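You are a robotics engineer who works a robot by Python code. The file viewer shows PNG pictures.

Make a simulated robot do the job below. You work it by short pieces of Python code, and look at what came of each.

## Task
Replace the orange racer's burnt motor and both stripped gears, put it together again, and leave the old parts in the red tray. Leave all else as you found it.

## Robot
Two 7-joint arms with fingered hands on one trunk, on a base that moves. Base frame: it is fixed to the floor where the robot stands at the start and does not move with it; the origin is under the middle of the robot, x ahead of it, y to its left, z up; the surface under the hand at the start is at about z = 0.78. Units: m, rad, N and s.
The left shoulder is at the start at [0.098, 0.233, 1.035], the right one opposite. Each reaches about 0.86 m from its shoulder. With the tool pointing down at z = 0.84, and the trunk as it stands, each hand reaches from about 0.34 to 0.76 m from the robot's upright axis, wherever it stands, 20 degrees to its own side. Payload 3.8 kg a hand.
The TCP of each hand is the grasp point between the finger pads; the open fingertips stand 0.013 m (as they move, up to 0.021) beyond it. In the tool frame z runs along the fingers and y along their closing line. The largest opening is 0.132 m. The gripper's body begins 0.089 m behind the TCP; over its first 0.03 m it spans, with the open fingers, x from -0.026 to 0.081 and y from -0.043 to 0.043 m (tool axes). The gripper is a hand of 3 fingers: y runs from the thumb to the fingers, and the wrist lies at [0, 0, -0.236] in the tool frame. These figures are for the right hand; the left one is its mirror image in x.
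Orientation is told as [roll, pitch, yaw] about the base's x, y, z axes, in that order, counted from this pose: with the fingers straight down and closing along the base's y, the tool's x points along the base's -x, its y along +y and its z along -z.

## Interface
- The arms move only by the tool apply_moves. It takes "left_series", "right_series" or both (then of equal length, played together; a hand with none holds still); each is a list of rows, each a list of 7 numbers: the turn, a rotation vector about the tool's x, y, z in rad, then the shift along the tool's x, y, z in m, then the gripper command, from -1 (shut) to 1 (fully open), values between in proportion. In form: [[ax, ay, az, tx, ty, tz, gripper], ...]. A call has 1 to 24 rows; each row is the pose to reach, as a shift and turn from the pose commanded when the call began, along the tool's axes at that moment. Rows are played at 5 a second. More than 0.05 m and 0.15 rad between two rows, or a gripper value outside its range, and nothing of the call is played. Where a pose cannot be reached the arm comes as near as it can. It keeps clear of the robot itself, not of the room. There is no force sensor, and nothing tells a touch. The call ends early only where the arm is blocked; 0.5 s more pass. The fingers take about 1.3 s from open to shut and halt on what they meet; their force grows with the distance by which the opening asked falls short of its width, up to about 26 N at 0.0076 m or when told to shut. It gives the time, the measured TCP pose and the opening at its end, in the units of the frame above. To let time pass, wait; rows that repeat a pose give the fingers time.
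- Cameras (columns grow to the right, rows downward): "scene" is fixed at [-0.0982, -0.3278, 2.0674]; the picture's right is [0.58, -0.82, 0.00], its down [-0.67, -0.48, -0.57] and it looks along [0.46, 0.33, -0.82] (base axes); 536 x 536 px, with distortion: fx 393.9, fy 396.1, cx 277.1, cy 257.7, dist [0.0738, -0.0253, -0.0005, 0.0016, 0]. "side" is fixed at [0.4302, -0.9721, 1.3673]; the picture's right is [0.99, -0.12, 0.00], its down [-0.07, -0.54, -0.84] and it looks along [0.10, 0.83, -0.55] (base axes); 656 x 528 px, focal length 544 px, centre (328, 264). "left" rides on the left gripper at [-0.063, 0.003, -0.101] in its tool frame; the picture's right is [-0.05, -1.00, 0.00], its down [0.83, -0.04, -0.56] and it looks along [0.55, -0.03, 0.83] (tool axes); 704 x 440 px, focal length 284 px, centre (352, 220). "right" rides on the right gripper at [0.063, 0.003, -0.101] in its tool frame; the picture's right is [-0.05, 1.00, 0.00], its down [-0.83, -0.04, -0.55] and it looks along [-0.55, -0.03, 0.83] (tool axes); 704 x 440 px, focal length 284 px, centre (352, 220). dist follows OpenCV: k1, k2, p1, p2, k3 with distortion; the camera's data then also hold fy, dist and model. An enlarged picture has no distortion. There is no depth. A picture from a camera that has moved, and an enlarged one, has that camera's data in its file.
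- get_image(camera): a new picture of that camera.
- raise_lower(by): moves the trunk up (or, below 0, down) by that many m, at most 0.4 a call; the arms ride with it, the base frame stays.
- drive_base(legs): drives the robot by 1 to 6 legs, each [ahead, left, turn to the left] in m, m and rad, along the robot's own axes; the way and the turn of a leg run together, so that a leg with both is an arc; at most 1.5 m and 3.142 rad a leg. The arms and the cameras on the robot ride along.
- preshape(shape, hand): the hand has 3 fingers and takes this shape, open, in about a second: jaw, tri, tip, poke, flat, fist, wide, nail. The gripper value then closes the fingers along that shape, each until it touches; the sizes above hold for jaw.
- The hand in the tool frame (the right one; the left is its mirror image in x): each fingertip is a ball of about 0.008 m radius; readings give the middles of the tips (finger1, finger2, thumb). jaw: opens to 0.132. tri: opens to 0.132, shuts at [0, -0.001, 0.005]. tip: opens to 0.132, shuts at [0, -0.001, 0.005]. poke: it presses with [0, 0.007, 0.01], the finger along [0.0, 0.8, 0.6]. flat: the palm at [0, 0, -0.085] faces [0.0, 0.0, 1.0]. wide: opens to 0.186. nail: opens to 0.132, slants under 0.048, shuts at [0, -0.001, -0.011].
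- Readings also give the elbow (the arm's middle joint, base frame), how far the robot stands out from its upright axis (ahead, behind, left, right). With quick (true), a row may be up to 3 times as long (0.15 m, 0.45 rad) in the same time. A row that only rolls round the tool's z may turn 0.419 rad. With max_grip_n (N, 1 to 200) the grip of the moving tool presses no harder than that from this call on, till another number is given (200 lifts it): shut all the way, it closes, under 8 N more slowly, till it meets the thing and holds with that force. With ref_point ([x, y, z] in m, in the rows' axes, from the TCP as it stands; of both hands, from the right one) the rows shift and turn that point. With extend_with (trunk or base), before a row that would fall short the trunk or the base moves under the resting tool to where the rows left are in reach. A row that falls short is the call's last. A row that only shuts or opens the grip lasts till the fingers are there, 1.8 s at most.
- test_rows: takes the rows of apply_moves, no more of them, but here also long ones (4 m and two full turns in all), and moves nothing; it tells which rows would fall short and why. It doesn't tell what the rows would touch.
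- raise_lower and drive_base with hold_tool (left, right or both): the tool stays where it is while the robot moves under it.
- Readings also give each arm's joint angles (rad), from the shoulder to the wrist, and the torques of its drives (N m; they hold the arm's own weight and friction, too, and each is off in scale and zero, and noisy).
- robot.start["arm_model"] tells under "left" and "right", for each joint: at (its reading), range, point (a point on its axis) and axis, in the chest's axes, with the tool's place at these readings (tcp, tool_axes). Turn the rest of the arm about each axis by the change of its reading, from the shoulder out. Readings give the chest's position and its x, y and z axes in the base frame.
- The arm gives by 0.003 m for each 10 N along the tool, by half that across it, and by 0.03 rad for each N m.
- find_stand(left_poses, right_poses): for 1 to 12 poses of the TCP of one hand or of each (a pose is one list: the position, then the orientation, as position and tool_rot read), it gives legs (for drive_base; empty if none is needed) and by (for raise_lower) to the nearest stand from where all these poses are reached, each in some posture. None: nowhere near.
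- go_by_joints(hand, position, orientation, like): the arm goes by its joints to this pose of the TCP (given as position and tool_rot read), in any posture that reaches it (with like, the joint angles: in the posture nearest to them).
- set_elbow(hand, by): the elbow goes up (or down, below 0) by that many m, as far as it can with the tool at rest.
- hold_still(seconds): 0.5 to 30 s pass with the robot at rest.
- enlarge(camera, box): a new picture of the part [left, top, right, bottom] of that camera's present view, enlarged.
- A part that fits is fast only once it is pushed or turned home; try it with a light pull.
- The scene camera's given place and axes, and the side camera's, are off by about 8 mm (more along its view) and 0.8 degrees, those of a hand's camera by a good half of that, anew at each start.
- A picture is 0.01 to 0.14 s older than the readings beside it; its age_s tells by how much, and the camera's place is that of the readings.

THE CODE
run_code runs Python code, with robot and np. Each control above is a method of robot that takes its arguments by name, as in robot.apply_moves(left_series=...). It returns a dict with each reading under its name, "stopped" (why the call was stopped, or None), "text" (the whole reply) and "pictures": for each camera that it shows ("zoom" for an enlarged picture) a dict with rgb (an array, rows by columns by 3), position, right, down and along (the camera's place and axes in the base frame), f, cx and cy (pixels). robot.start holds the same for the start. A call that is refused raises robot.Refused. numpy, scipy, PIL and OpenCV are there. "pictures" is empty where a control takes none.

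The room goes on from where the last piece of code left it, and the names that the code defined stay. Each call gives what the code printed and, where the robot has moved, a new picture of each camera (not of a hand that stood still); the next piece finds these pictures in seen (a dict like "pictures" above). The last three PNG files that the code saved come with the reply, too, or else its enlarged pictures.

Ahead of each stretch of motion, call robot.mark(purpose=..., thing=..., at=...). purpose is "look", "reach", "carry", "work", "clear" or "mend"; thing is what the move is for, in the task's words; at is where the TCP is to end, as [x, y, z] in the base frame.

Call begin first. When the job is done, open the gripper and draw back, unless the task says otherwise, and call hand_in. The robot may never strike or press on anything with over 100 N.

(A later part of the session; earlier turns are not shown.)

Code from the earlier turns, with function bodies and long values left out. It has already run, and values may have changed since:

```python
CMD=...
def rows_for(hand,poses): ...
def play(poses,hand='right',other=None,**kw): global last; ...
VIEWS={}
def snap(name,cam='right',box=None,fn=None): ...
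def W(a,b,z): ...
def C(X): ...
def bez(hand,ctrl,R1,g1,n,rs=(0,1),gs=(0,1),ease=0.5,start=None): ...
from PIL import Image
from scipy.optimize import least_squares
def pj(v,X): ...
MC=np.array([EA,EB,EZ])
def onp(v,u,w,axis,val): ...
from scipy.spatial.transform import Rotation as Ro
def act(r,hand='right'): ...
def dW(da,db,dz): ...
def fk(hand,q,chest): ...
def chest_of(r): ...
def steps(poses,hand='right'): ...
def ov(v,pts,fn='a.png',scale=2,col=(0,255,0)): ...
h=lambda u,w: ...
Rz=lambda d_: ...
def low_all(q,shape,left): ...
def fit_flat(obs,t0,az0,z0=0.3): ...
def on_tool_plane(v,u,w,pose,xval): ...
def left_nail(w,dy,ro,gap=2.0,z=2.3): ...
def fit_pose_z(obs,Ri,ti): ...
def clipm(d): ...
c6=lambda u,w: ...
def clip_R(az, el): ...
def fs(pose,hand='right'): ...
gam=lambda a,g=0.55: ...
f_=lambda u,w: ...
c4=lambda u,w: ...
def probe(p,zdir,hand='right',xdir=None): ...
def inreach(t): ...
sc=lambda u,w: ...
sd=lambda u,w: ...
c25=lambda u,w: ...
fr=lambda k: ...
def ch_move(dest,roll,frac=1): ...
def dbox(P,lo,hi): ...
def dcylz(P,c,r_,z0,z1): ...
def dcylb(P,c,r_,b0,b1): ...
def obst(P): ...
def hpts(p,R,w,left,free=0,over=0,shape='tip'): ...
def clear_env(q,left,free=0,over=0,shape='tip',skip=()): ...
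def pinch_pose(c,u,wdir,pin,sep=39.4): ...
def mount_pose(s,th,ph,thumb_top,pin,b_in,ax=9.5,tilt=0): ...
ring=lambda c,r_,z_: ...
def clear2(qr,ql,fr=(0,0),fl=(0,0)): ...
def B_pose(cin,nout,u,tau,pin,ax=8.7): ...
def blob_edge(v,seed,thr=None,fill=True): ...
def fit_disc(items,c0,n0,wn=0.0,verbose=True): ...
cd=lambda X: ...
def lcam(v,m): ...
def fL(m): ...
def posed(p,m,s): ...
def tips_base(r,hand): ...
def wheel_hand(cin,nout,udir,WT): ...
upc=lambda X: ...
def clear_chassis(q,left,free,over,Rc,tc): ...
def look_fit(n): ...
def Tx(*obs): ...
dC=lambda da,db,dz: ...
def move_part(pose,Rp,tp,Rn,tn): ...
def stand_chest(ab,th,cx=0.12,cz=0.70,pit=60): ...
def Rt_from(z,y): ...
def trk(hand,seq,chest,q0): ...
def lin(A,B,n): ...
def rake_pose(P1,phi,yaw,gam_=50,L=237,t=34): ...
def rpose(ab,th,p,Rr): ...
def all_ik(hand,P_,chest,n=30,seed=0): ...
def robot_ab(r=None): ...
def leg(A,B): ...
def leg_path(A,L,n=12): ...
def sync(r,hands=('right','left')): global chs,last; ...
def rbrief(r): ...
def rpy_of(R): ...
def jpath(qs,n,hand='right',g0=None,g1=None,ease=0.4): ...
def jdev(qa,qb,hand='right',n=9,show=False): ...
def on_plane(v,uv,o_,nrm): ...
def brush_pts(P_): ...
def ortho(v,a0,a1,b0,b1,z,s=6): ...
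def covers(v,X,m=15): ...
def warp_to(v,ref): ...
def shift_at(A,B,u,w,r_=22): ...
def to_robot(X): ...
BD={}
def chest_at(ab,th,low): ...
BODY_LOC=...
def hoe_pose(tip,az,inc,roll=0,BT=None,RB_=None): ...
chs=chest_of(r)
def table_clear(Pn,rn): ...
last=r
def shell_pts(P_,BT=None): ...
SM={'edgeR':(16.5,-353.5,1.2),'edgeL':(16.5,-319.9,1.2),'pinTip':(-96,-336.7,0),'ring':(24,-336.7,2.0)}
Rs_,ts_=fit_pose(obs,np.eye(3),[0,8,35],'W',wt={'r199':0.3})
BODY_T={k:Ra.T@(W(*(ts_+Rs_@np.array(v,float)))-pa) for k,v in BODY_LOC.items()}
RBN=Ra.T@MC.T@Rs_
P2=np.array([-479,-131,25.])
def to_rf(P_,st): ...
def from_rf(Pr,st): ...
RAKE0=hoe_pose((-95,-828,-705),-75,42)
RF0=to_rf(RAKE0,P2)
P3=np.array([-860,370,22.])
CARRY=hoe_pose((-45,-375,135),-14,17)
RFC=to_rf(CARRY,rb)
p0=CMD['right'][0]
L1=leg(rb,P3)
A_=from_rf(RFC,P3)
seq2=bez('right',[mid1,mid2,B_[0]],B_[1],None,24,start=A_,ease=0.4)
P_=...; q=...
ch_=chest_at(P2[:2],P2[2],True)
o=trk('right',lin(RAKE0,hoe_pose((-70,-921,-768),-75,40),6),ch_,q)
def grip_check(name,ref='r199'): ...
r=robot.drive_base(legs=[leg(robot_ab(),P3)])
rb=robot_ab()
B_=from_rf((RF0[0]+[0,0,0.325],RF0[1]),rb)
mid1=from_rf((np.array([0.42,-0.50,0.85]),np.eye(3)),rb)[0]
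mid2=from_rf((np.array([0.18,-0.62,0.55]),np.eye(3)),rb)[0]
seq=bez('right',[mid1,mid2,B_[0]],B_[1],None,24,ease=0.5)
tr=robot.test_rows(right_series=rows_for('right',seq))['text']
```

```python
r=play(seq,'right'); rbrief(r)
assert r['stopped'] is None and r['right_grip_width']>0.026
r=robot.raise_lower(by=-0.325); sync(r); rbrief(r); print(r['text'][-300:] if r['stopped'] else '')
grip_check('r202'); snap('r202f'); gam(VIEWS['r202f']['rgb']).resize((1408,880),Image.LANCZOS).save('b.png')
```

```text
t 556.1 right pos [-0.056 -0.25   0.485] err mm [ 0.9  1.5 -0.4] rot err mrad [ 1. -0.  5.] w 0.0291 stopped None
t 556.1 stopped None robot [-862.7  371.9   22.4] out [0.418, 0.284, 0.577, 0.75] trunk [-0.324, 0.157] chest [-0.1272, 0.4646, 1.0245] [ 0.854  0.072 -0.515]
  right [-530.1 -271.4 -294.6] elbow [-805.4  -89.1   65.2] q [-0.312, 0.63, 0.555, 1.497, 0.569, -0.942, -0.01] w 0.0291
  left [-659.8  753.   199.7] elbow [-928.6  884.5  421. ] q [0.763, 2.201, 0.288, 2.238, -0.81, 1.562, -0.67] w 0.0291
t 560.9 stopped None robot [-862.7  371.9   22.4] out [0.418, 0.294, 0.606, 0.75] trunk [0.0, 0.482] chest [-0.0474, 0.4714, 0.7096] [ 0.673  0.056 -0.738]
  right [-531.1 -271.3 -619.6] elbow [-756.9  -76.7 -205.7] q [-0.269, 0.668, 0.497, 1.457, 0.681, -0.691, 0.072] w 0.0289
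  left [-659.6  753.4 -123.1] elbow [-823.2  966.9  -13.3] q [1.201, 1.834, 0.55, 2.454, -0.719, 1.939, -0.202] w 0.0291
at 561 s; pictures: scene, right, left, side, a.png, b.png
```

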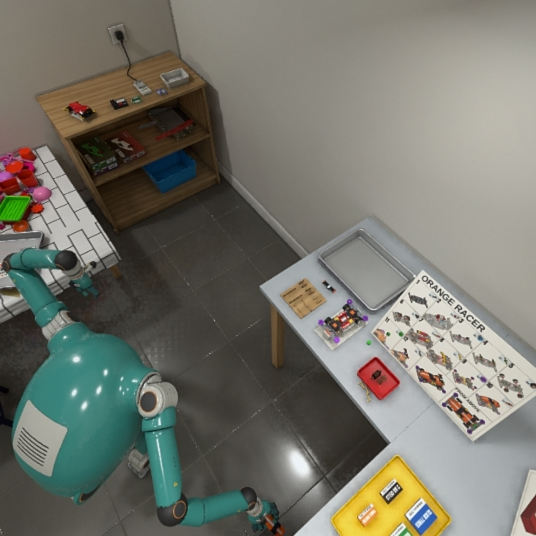

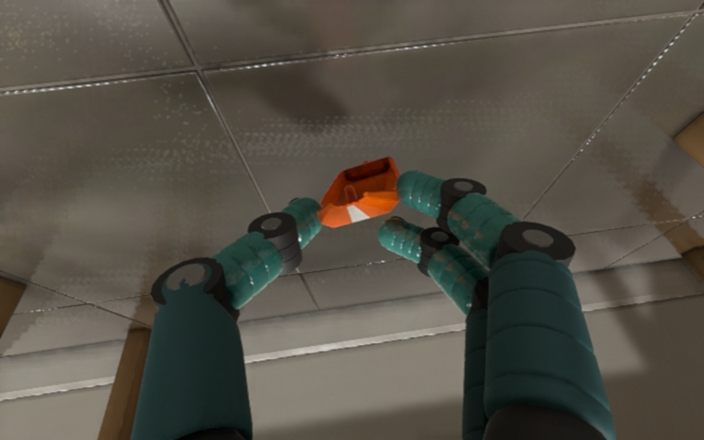

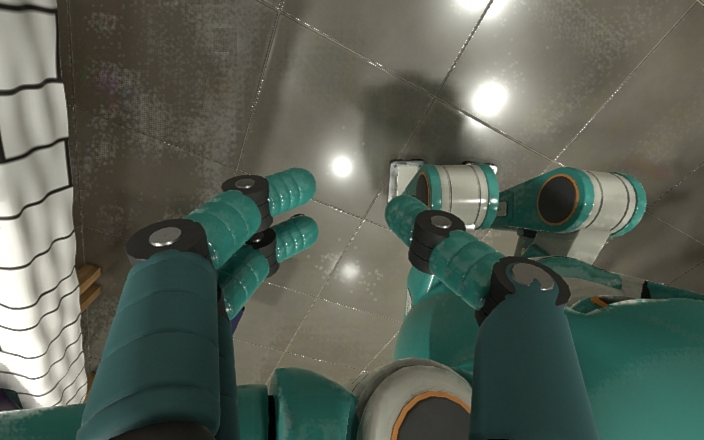

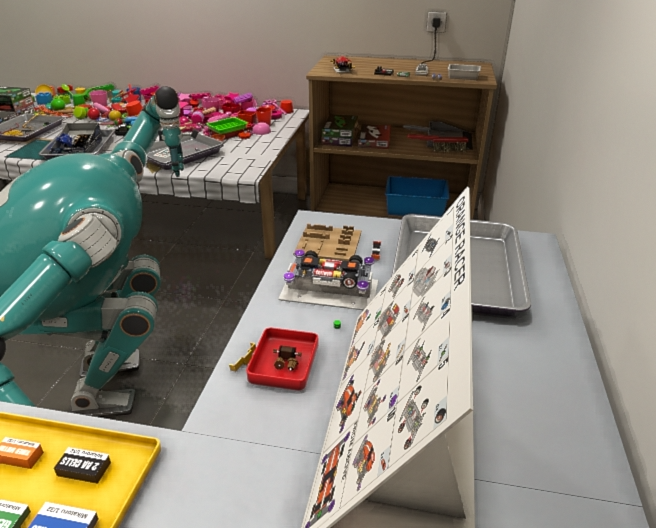

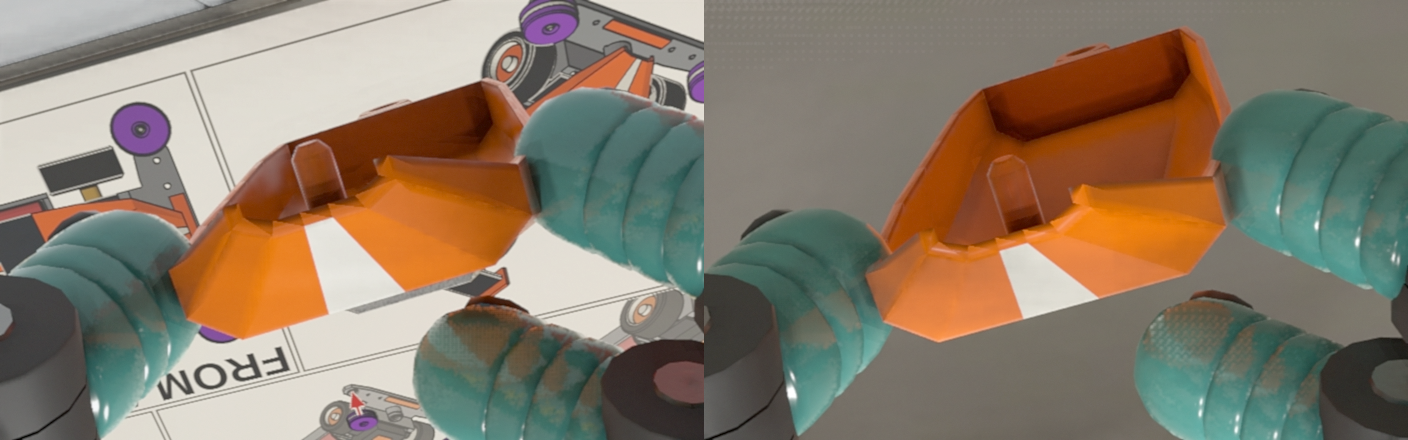

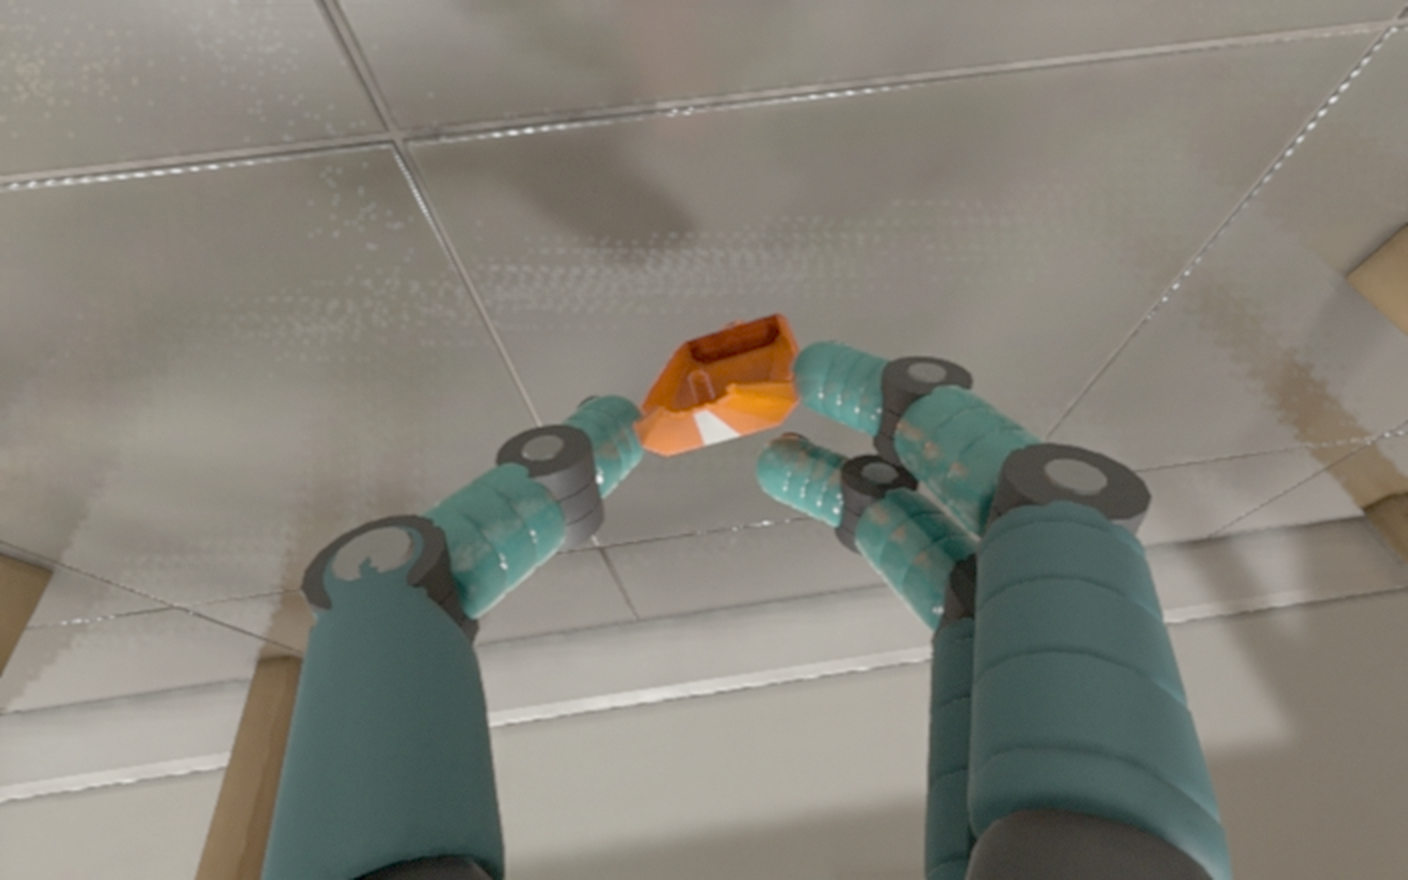

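```python
r=robot.set_elbow(hand='right',by=-0.13); last=r; chs=chest_of(r); rbrief(r)
snap('c203','scene',[0,290,260,536]); snap('s203','side',[0,130,240,400])
rb=robot_ab()
def RW(x,y,z,st=None):
    st=robot_ab() if st is None else st; return W(*np.r_[st[:2]+Rz(st[2])[:2,:2]@[x,y],z-780])
ring=[RW(90+175*np.cos(t),165*np.sin(t),760) for t in np.linspace(0,2*np.pi,36)]
_,_,pts=fk('right',np.array(r['right_joint angles']),chs)
ov('c203',ring+[pts[1],pts[3],pts[5]],'a.png'); ov('s203',ring+[pts[1],pts[3],pts[5]],'b.png')
```

```text
t 562.5 stopped None robot [-862.7  371.9   22.4] out [0.418, 0.294, 0.606, 0.75] trunk [0.0, 0.482] chest [-0.0471, 0.4701, 0.7106] [ 0.672  0.056 -0.738]
  right [-531.1 -270.9 -619.8] elbow [-755.6   30.3 -334.5] q [0.164, 0.257, 1.185, 1.473, 0.461, -1.063, -0.651] w 0.0283
  left [-659.6  753.4 -123.3] elbow [-823.2  966.9  -13.3] q [1.201, 1.833, 0.548, 2.457, -0.723, 1.939, -0.201] w 0.0291
at 562 s; pictures: scene, side, a.png, b.png
```

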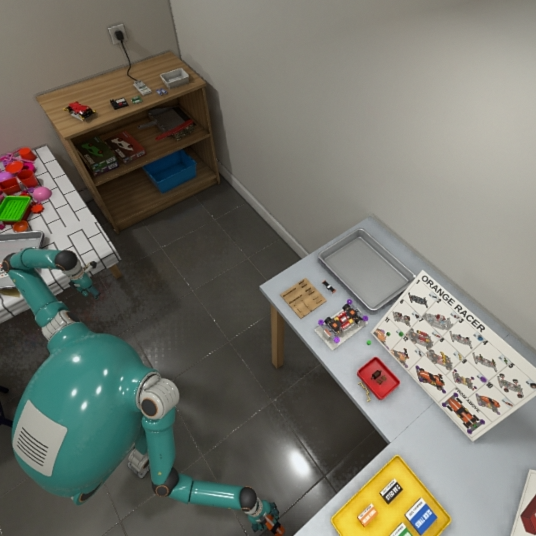

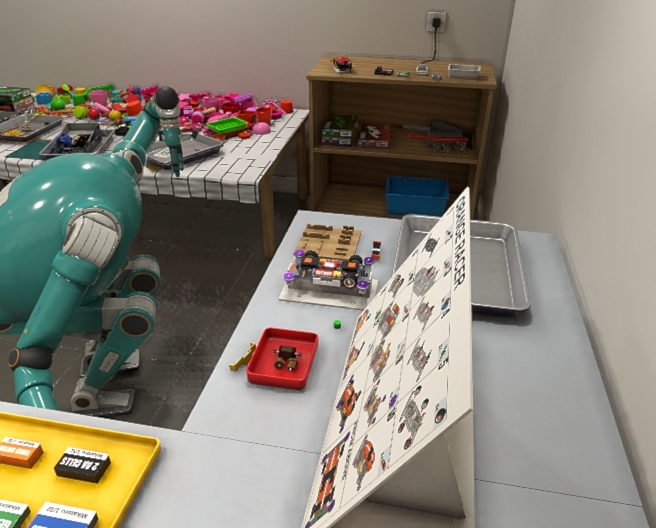

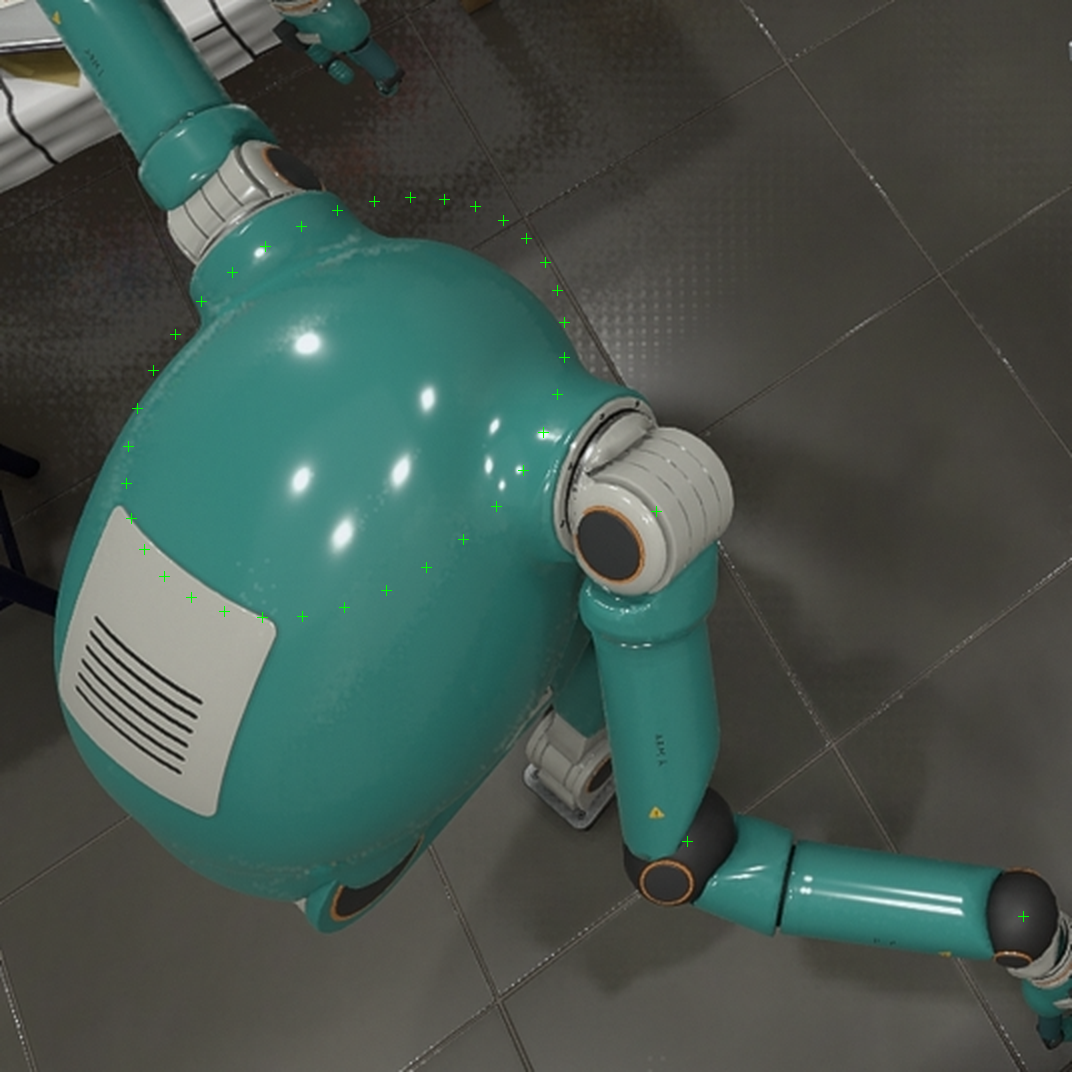

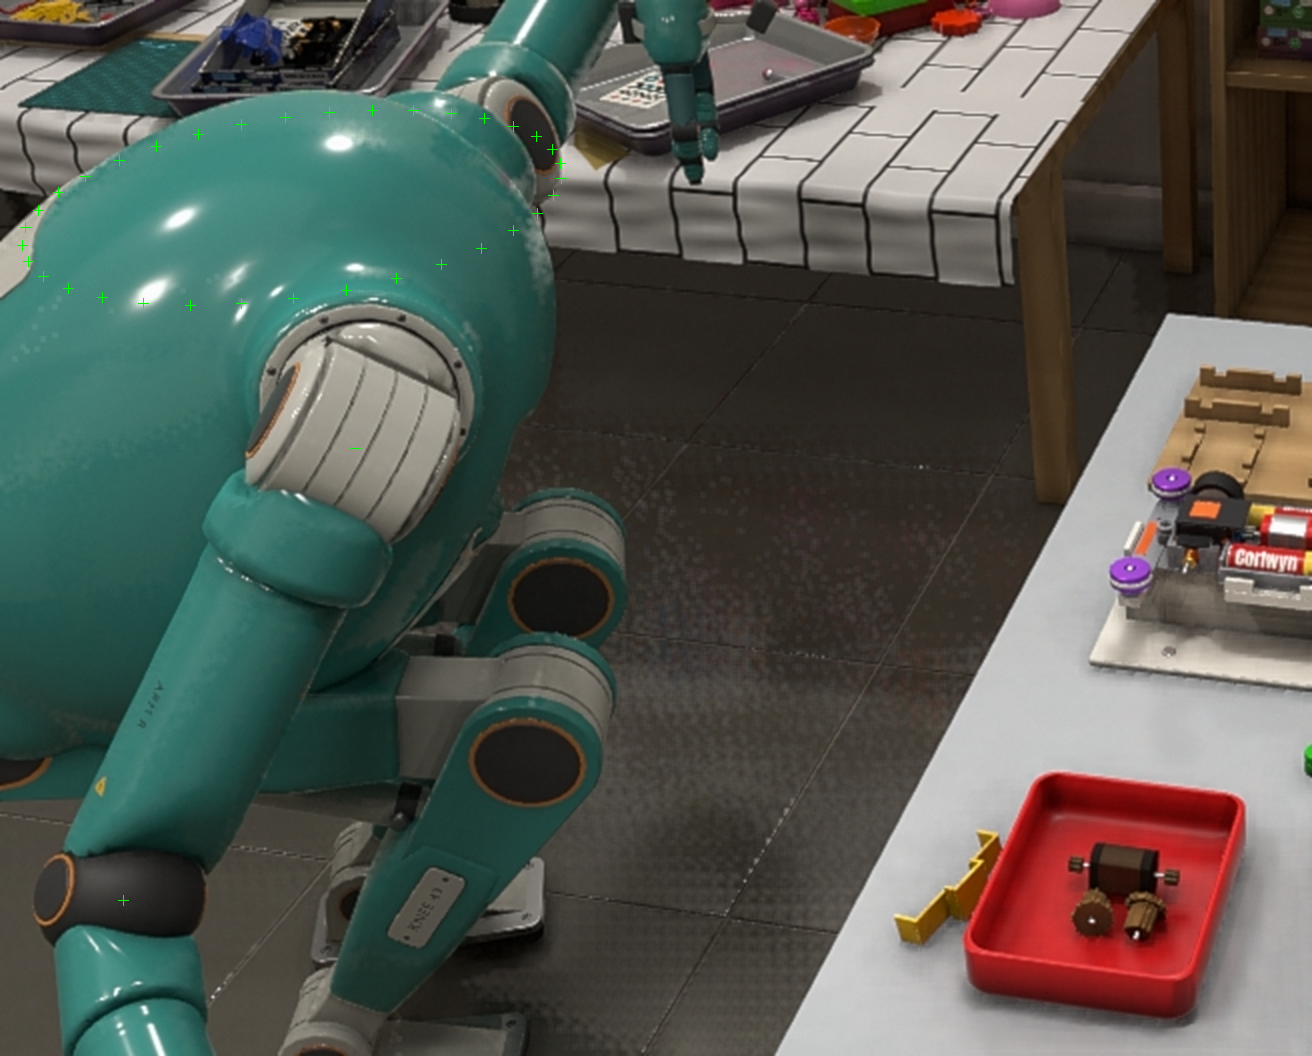

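```python
P2a=np.array([-500,-62,25.]); L1=leg(robot_ab(),P2a); print(L1)
r=robot.drive_base(legs=[L1]); sync(r); rbrief(r); print(r['text'][-300:] if r['stopped'] else '')
grip_check('r204'); snap('r204f'); gam(VIEWS['r204f']['rgb']).resize((1408,880),Image.LANCZOS).save('b.png')
snap('c204','scene',[260,370,430,536]); _,_,pts=fk('right',np.array(r['right_joint angles']),chs); print('shoulder',C(pts[1]))
ov('c204',[RW(90+175*np.cos(t),165*np.sin(t),760) for t in np.linspace(0,2*np.pi,36)]+[pts[1],pts[3]],'c.png')
```

```text
[0.15766606308234793, -0.5431054196859343, 0.04530048814400237]
t 567.8 stopped None robot [-495.4  -69.5   24.8] out [0.418, 0.294, 0.606, 0.75] trunk [-0.001, 0.481] chest [0.1661, -0.0504, 0.7098] [ 0.669  0.084 -0.738]
  right [-142.2 -694.8 -618.3] elbow [-377.9 -398.  -334.3] q [0.164, 0.257, 1.183, 1.473, 0.459, -1.063, -0.649] w 0.0283
  left [-313.7  325.1 -122.2] elbow [-489.1  529.   -12.8] q [1.201, 1.833, 0.548, 2.457, -0.723, 1.939, -0.201] w 0.0291

shoulder [-262.2 -227.9  -87.2]
at 568 s; pictures: scene, right, left, side, a.png, b.png, c.png
```

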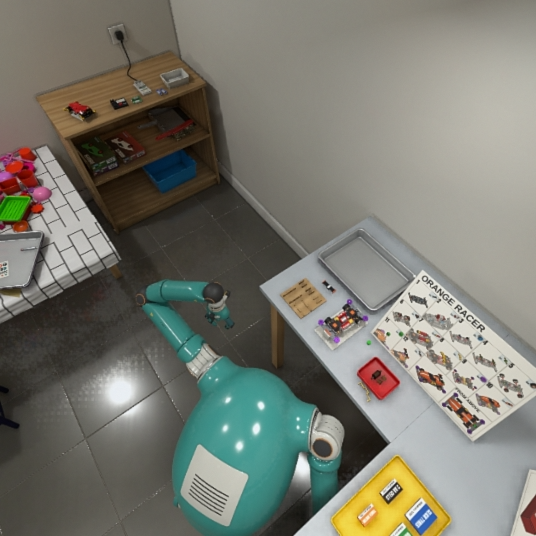

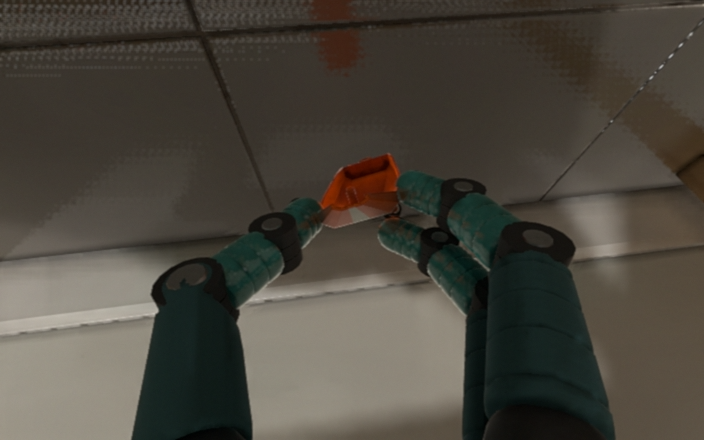

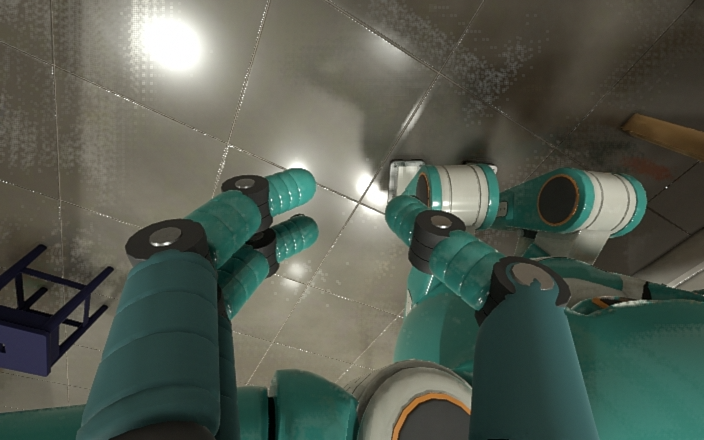

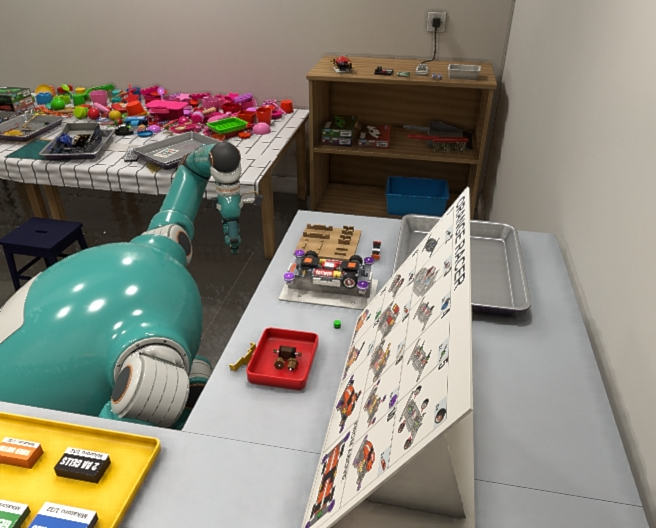

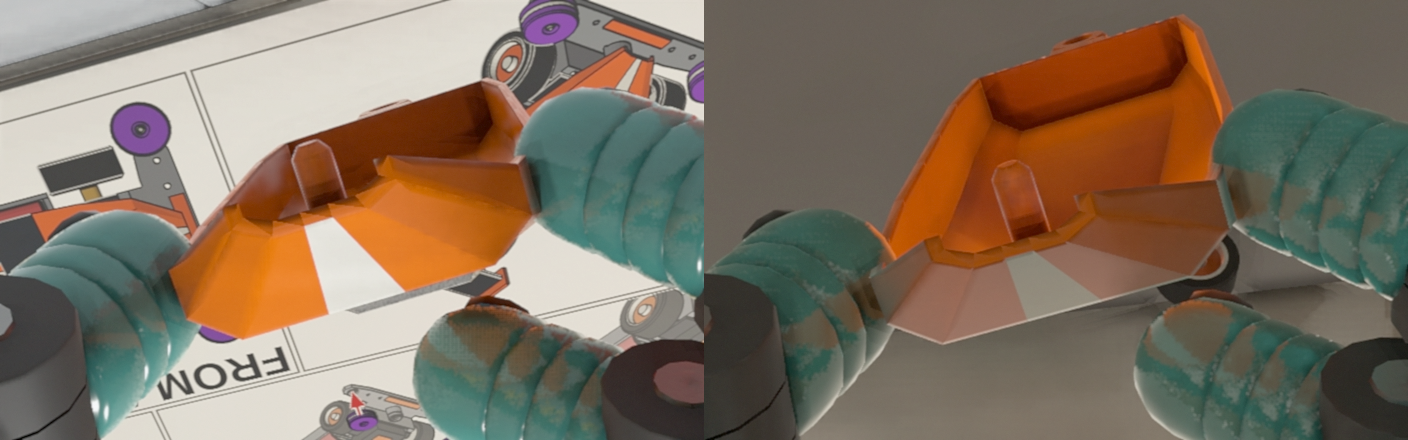

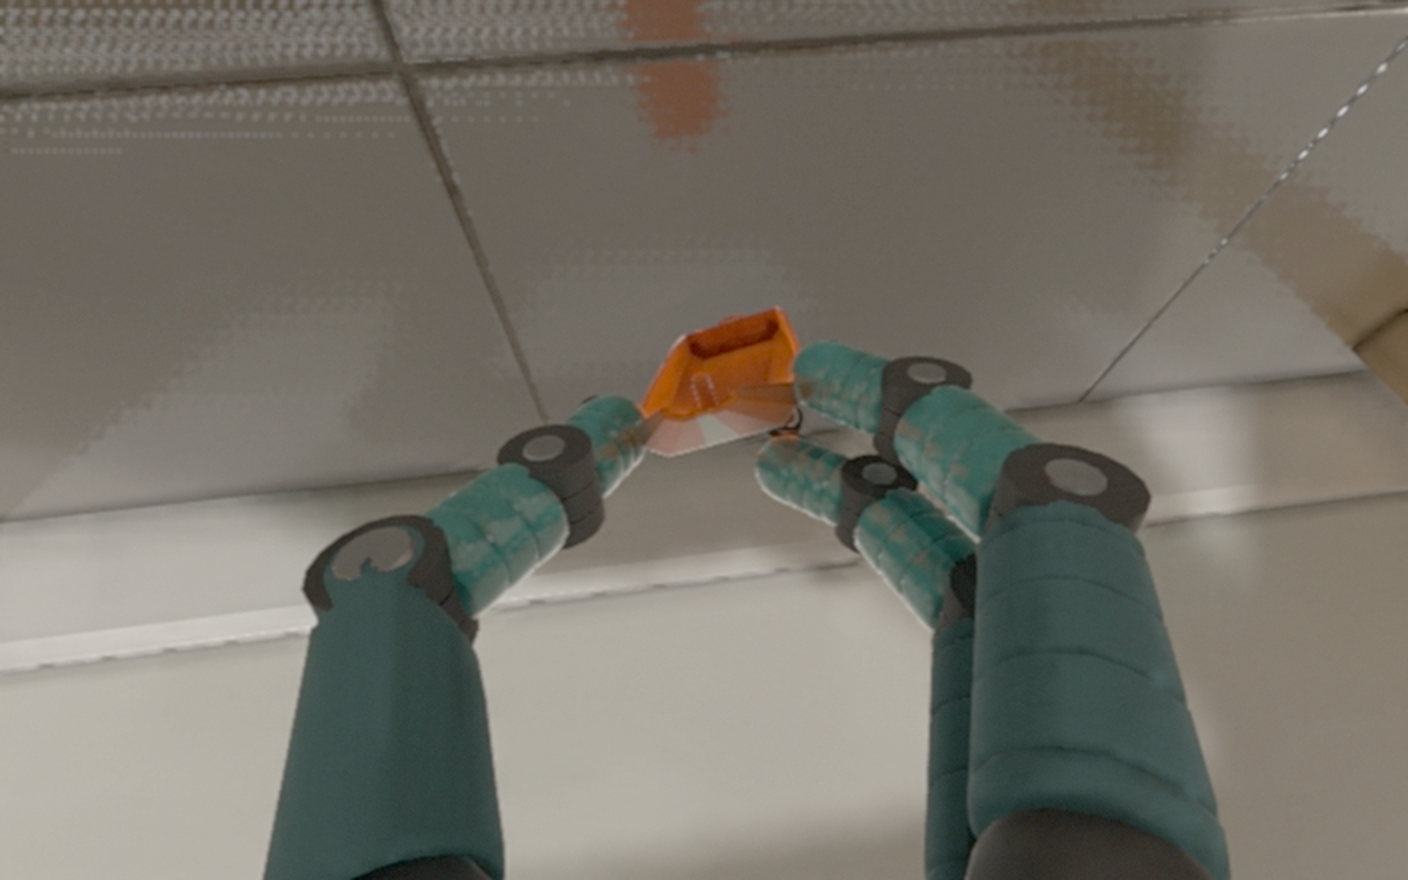

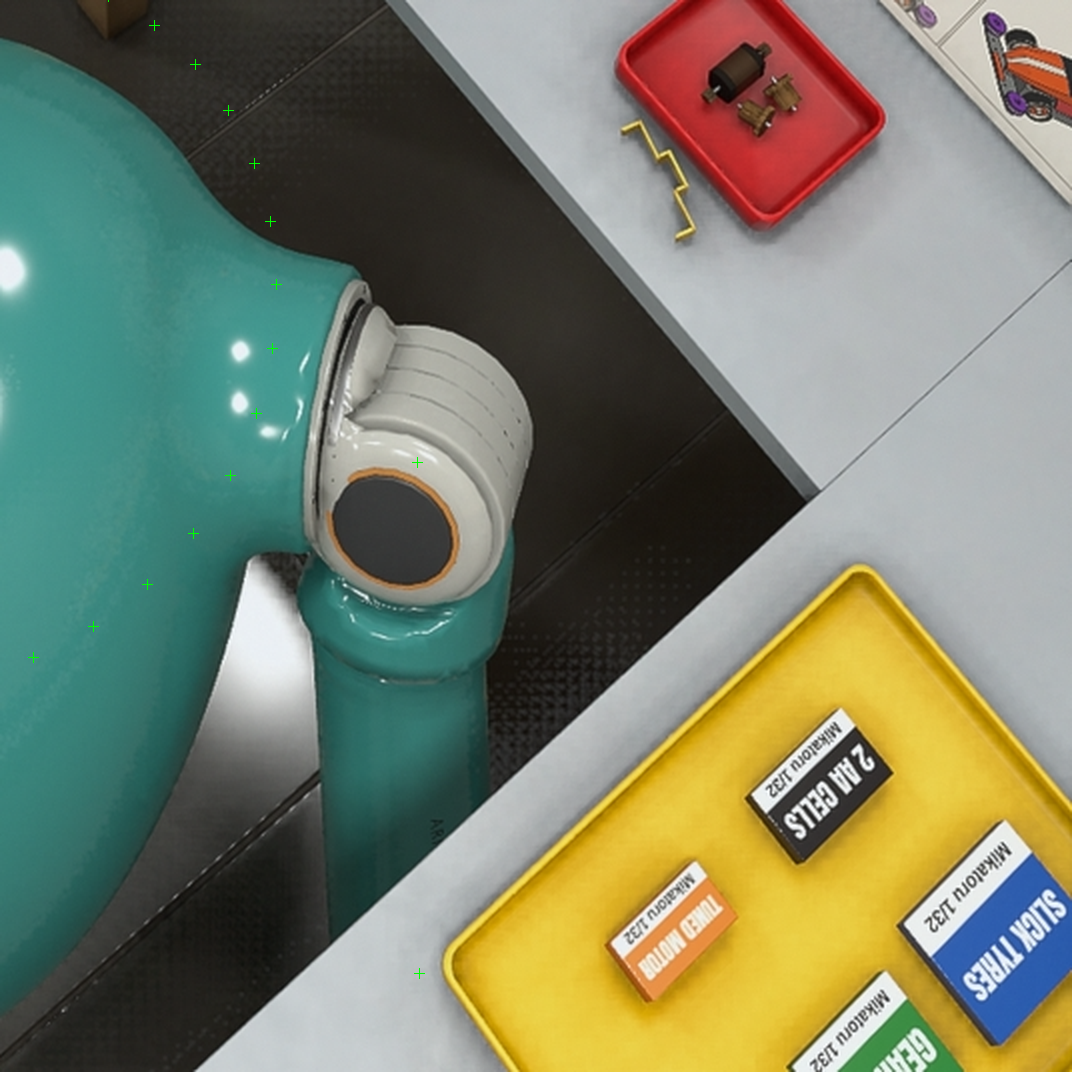

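```python
print('wheel',onp('r204',491,263,2,-767),'skirt',onp('r204f',*h(200,505),2,-780),onp('r204f',*h(1200,385),2,-780),'tile',onp('r204f',*h(403,68),2,-780))
def fit_shell(v,eR,eL,jR,jL,ring=None):
    global BODY_T,RBN,SHELL
    p=VIEWS[v]; pa,Ra=p['cmd'][:2]; Rt0,tt0=SHELL
    ob=[(SM['edgeR'],eR),(SM['edgeL'],eL),(BD['j1 R top'],jR),(BD['j1 L top'],jL)]+([(SM['ring'],ring)] if ring else [])
    piv=np.array(BODY_LOC['pinch'])
    def TT(x): 
        R=Rt0@Ro.from_rotvec(x[:3]).as_matrix(); return R,tt0+Rt0@piv-R@piv+x[3:]
    def f(x):
        R,t=TT(x); return np.r_[np.concatenate([pj(v,pa+Ra@(t+R@np.array(X,float))/1000)[0]-uv for X,uv in ob])/2,x[:3]/[0.03,0.5,0.03],x[3:]/[1,1,0.7]]
    s=least_squares(f,np.zeros(6)); R,t=TT(s.x); print('shell turned',np.round(np.degrees(s.x[:3]),1),'shift',np.round(s.x[3:],1),'res',np.round(s.fun[:2*len(ob)]*2))
    BODY_T={k:(t+R@np.array(X,float))/1000 for k,X in BODY_LOC.items()}; RBN=R
pa,Ra=VIEWS['r199']['cmd'][:2]; SHELL=(Ra.T@MC.T@Rs_,Ra.T@(W(*ts_)-pa)*1000)
fit_shell('r204',(977-704,79),(1177-704,15),(887-704,323),(1231-704,228),(1080-704,41))
print({k:np.round(v,0) for k,v in shell_pts(CMD['right']).items()})
q=np.array(last['right_joint angles']); rb=robot_ab()
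for d in([12,-40],[16,-50],[20,-58]):
    ch_=chest_at(rb[:2]+d,rb[2],True)
    for inc in(36,44):
        o=trk('right',lin((CMD['right'][0]+dW(d[0],d[1],0),CMD['right'][1],0),hoe_pose((-70,-921,-768),-75,inc),6),ch_,q); print(d,inc,o)
```

```text
wheel [ -69.6 -910.2 -767. ] skirt [-487.9 -953.8 -780. ] [ 273.4 -944.6 -780. ] tile [-228.7 -684.4 -780. ]
shell turned [-0.4  6.3  1.1] shift [ 0.7 -0.6 -0.5] res [ 6. -6. -6.  1.  0.  1.  0. -1. -1.  4.]
{'tip': array([-121., -753., -712.]), 'edgeR': array([-139., -749., -702.]), 'edgeL': array([-107., -740., -702.]), 'edge': array([-123., -745., -702.]), 'nose': array([-145., -669., -610.]), 'stub': array([-121., -753., -683.]), 'pinch': array([-139., -691., -623.])}
[12, -40] 36 (array([ 0.377,  0.637,  1.182,  0.514,  0.458, -0.412, -0.834]), 0.48, 0.0, array([-241., -265.,  -90.]), array([-229., -486., -325.]), array([-133., -710., -500.]))
[12, -40] 44 (array([ 0.413,  0.83 ,  1.309,  0.21 ,  0.685, -0.489, -1.201]), 0.18, 3.6, array([-241., -264.,  -90.]), array([-182., -513., -289.]), array([-124., -743., -470.]))
[16, -50] 36 (array([ 0.357,  0.568,  1.186,  0.644,  0.388, -0.463, -0.759]), 0.61, 0.0, array([-238., -275.,  -89.]), array([-244., -487., -334.]), array([-133., -710., -500.]))
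[16, -50] 44 (array([ 0.366,  0.731,  1.231,  0.419,  0.649, -0.565, -1.045]), 0.38, 0.1, array([-238., -275.,  -90.]), array([-208., -514., -306.]), array([-123., -748., -472.]))
[20, -58] 36 (array([ 0.345,  0.52 ,  1.191,  0.728,  0.35 , -0.494, -0.722]), 0.68, 0.0, array([-234., -283.,  -89.]), array([-253., -488., -339.]), array([-133., -710., -500.]))
[20, -58] 44 (array([ 0.336,  0.659,  1.211,  0.564,  0.602, -0.612, -0.954]), 0.53, 0.0, array([-234., -283.,  -89.]), array([-226., -515., -315.]), array([-123., -748., -472.]))
at 568 s; pictures: none, as the robot has not moved
```

```python
rb=robot_ab(); L1=leg(rb,rb+np.array([21,-56,0]))
r=robot.drive_base(legs=[L1]); sync(r); rbrief(r); print(r['text'][-300:] if r['stopped'] else '')
_,_,pts=fk('right',np.array(r['right_joint angles']),chs); print('shoulder',C(pts[1]))
grip_check('r205','r204'); snap('c205','scene',[260,370,430,536],'c.png')
```

```text
t 569.1 stopped None robot [-474.8 -121.6   24.9] out [0.418, 0.294, 0.606, 0.75] trunk [-0.001, 0.481] chest [0.1696, -0.1084, 0.71] [ 0.669  0.084 -0.738]
  right [-120.7 -749.3 -619.1] elbow [-358.9 -452.9 -332. ] q [0.162, 0.257, 1.183, 1.473, 0.459, -1.063, -0.649] w 0.0283
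  left [-293.2  268.8 -123.5] elbow [-466.7  472.8  -12.9] q [1.201, 1.833, 0.548, 2.457, -0.723, 1.939, -0.201] w 0.0291

shoulder [-241.5 -282.2  -87.1]
at 569 s; pictures: scene, right, left, side, a.png, c.png
```

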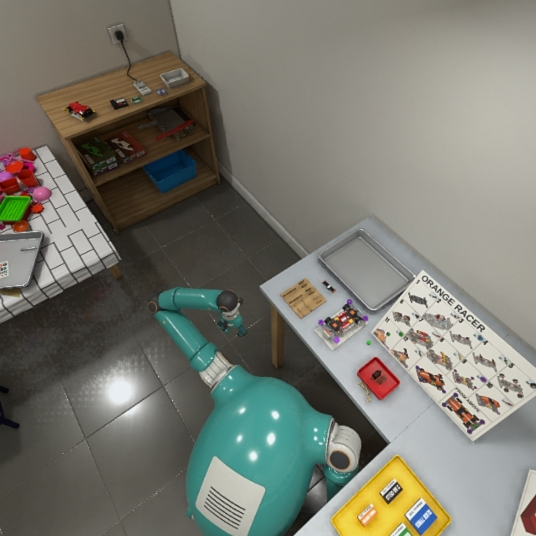

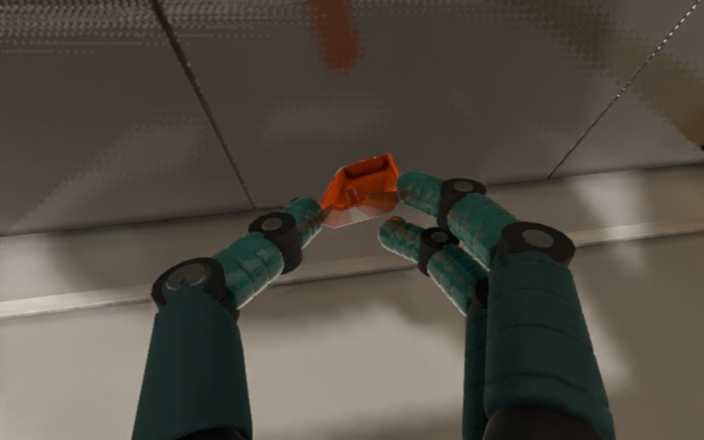

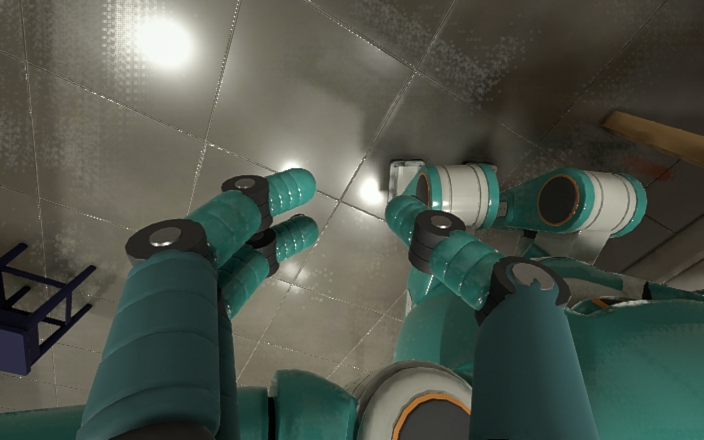

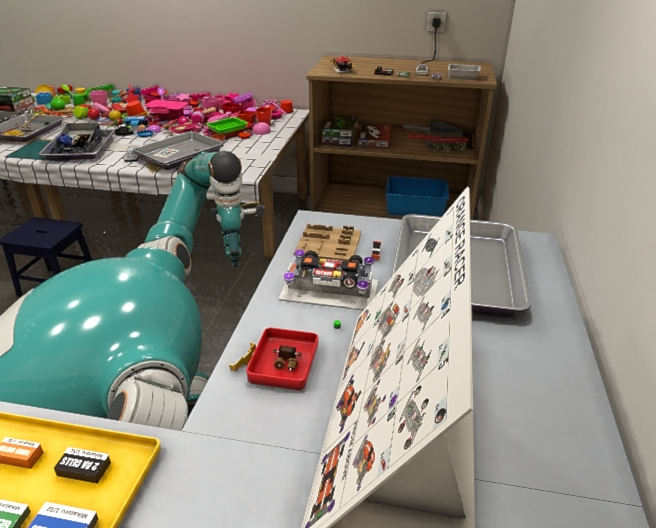

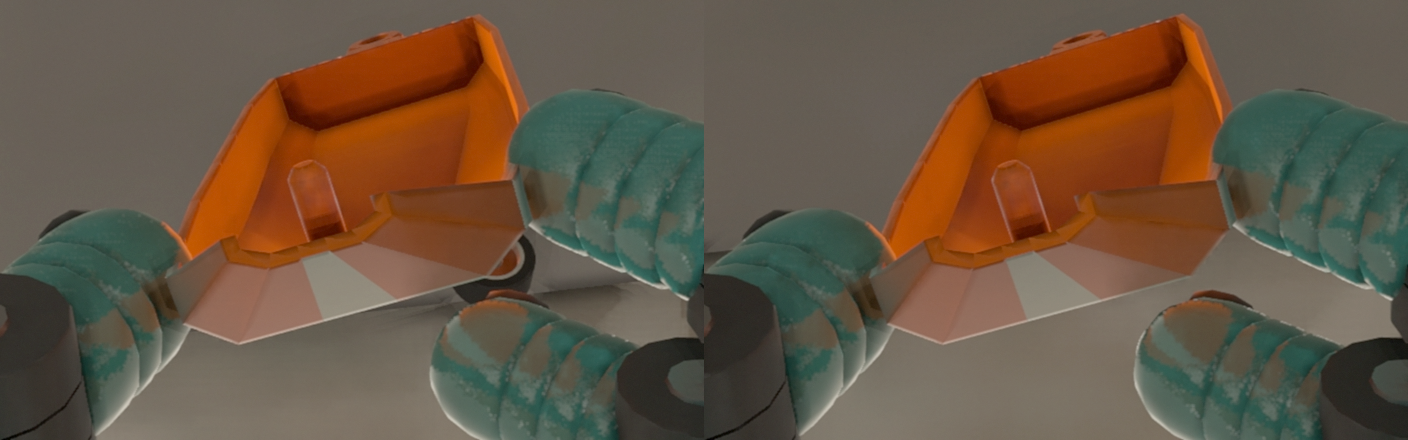

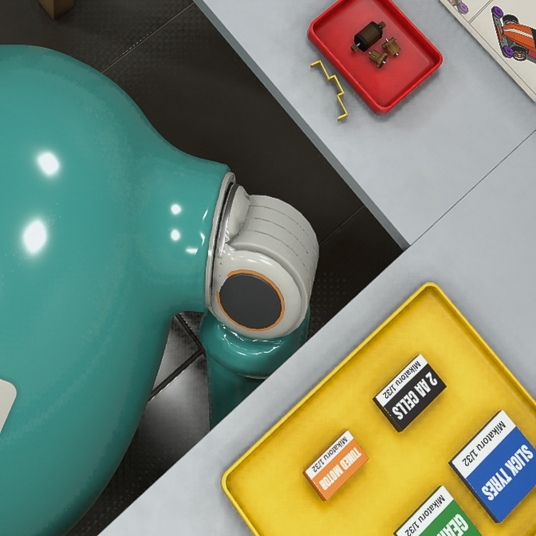

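```python
T1=hoe_pose((-67,-918,-733),-75,37); seq=bez('right',[T1[0]],T1[1],None,12,ease=0.7); print(steps(seq))
o=trk('right',seq,chs,last['right_joint angles']); print(o)
tr=robot.test_rows(right_series=rows_for('right',seq))['text']; print(tr[:200]); assert 'every row is in reach' in tr
robot.mark(purpose='mend',thing='fallen wheel, raked out with the racer body',at=[float(x) for x in T1[0]])
r=play(seq,'right'); rbrief(r); chs=chest_of(r)
def snap_act(name,box=None,hand='right'):
    p=snap(name,hand,box); 
    if hand=='right': p['cmd']=list(act(last,hand))+[CMD[hand][2]]
    return p
snap_act('r206',[270,80,470,230]); gam(VIEWS['r206']['rgb'],0.5).resize((1408,880),Image.LANCZOS).save('a.png')
```

```text
(np.float64(0.011630640922971074), np.float64(0.016568953926788456))
(array([ 0.291,  0.481,  1.205,  0.941,  0.349, -0.664, -0.688]), 0.66, 0.0, array([-240., -281.,  -89.]), array([-281., -486., -336.]), array([-129., -711., -461.]))
every row is in reach
right fingertips at the last pose, as now bent (base frame): [[0.217, -0.928, 0.119], [0.204, -0.944, 0.133], [0.168, -0.924, 0.12]]
t 572.0 right pos [ 0.192 -0.928  0.127] err mm [ 2.  -0.2  0.1] rot err mrad [-2.  2.  6.] w 0.0288 stopped None
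t 572.0 stopped None robot [-474.7 -121.9   24.9] out [0.418, 0.294, 0.606, 0.844] trunk [-0.001, 0.481] chest [0.1696, -0.1086, 0.7101] [ 0.669  0.084 -0.738]
  right [ -89.6 -842.7 -653.5] elbow [-284.5 -488.1 -333.5] q [0.281, 0.482, 1.183, 0.948, 0.353, -0.661, -0.674] w 0.0288
  left [-293.2  268.6 -123.5] elbow [-466.7  472.8  -12.9] q [1.201, 1.833, 0.548, 2.457, -0.723, 1.939, -0.201] w 0.0291
at 572 s; pictures: scene, right, side, a.png
```

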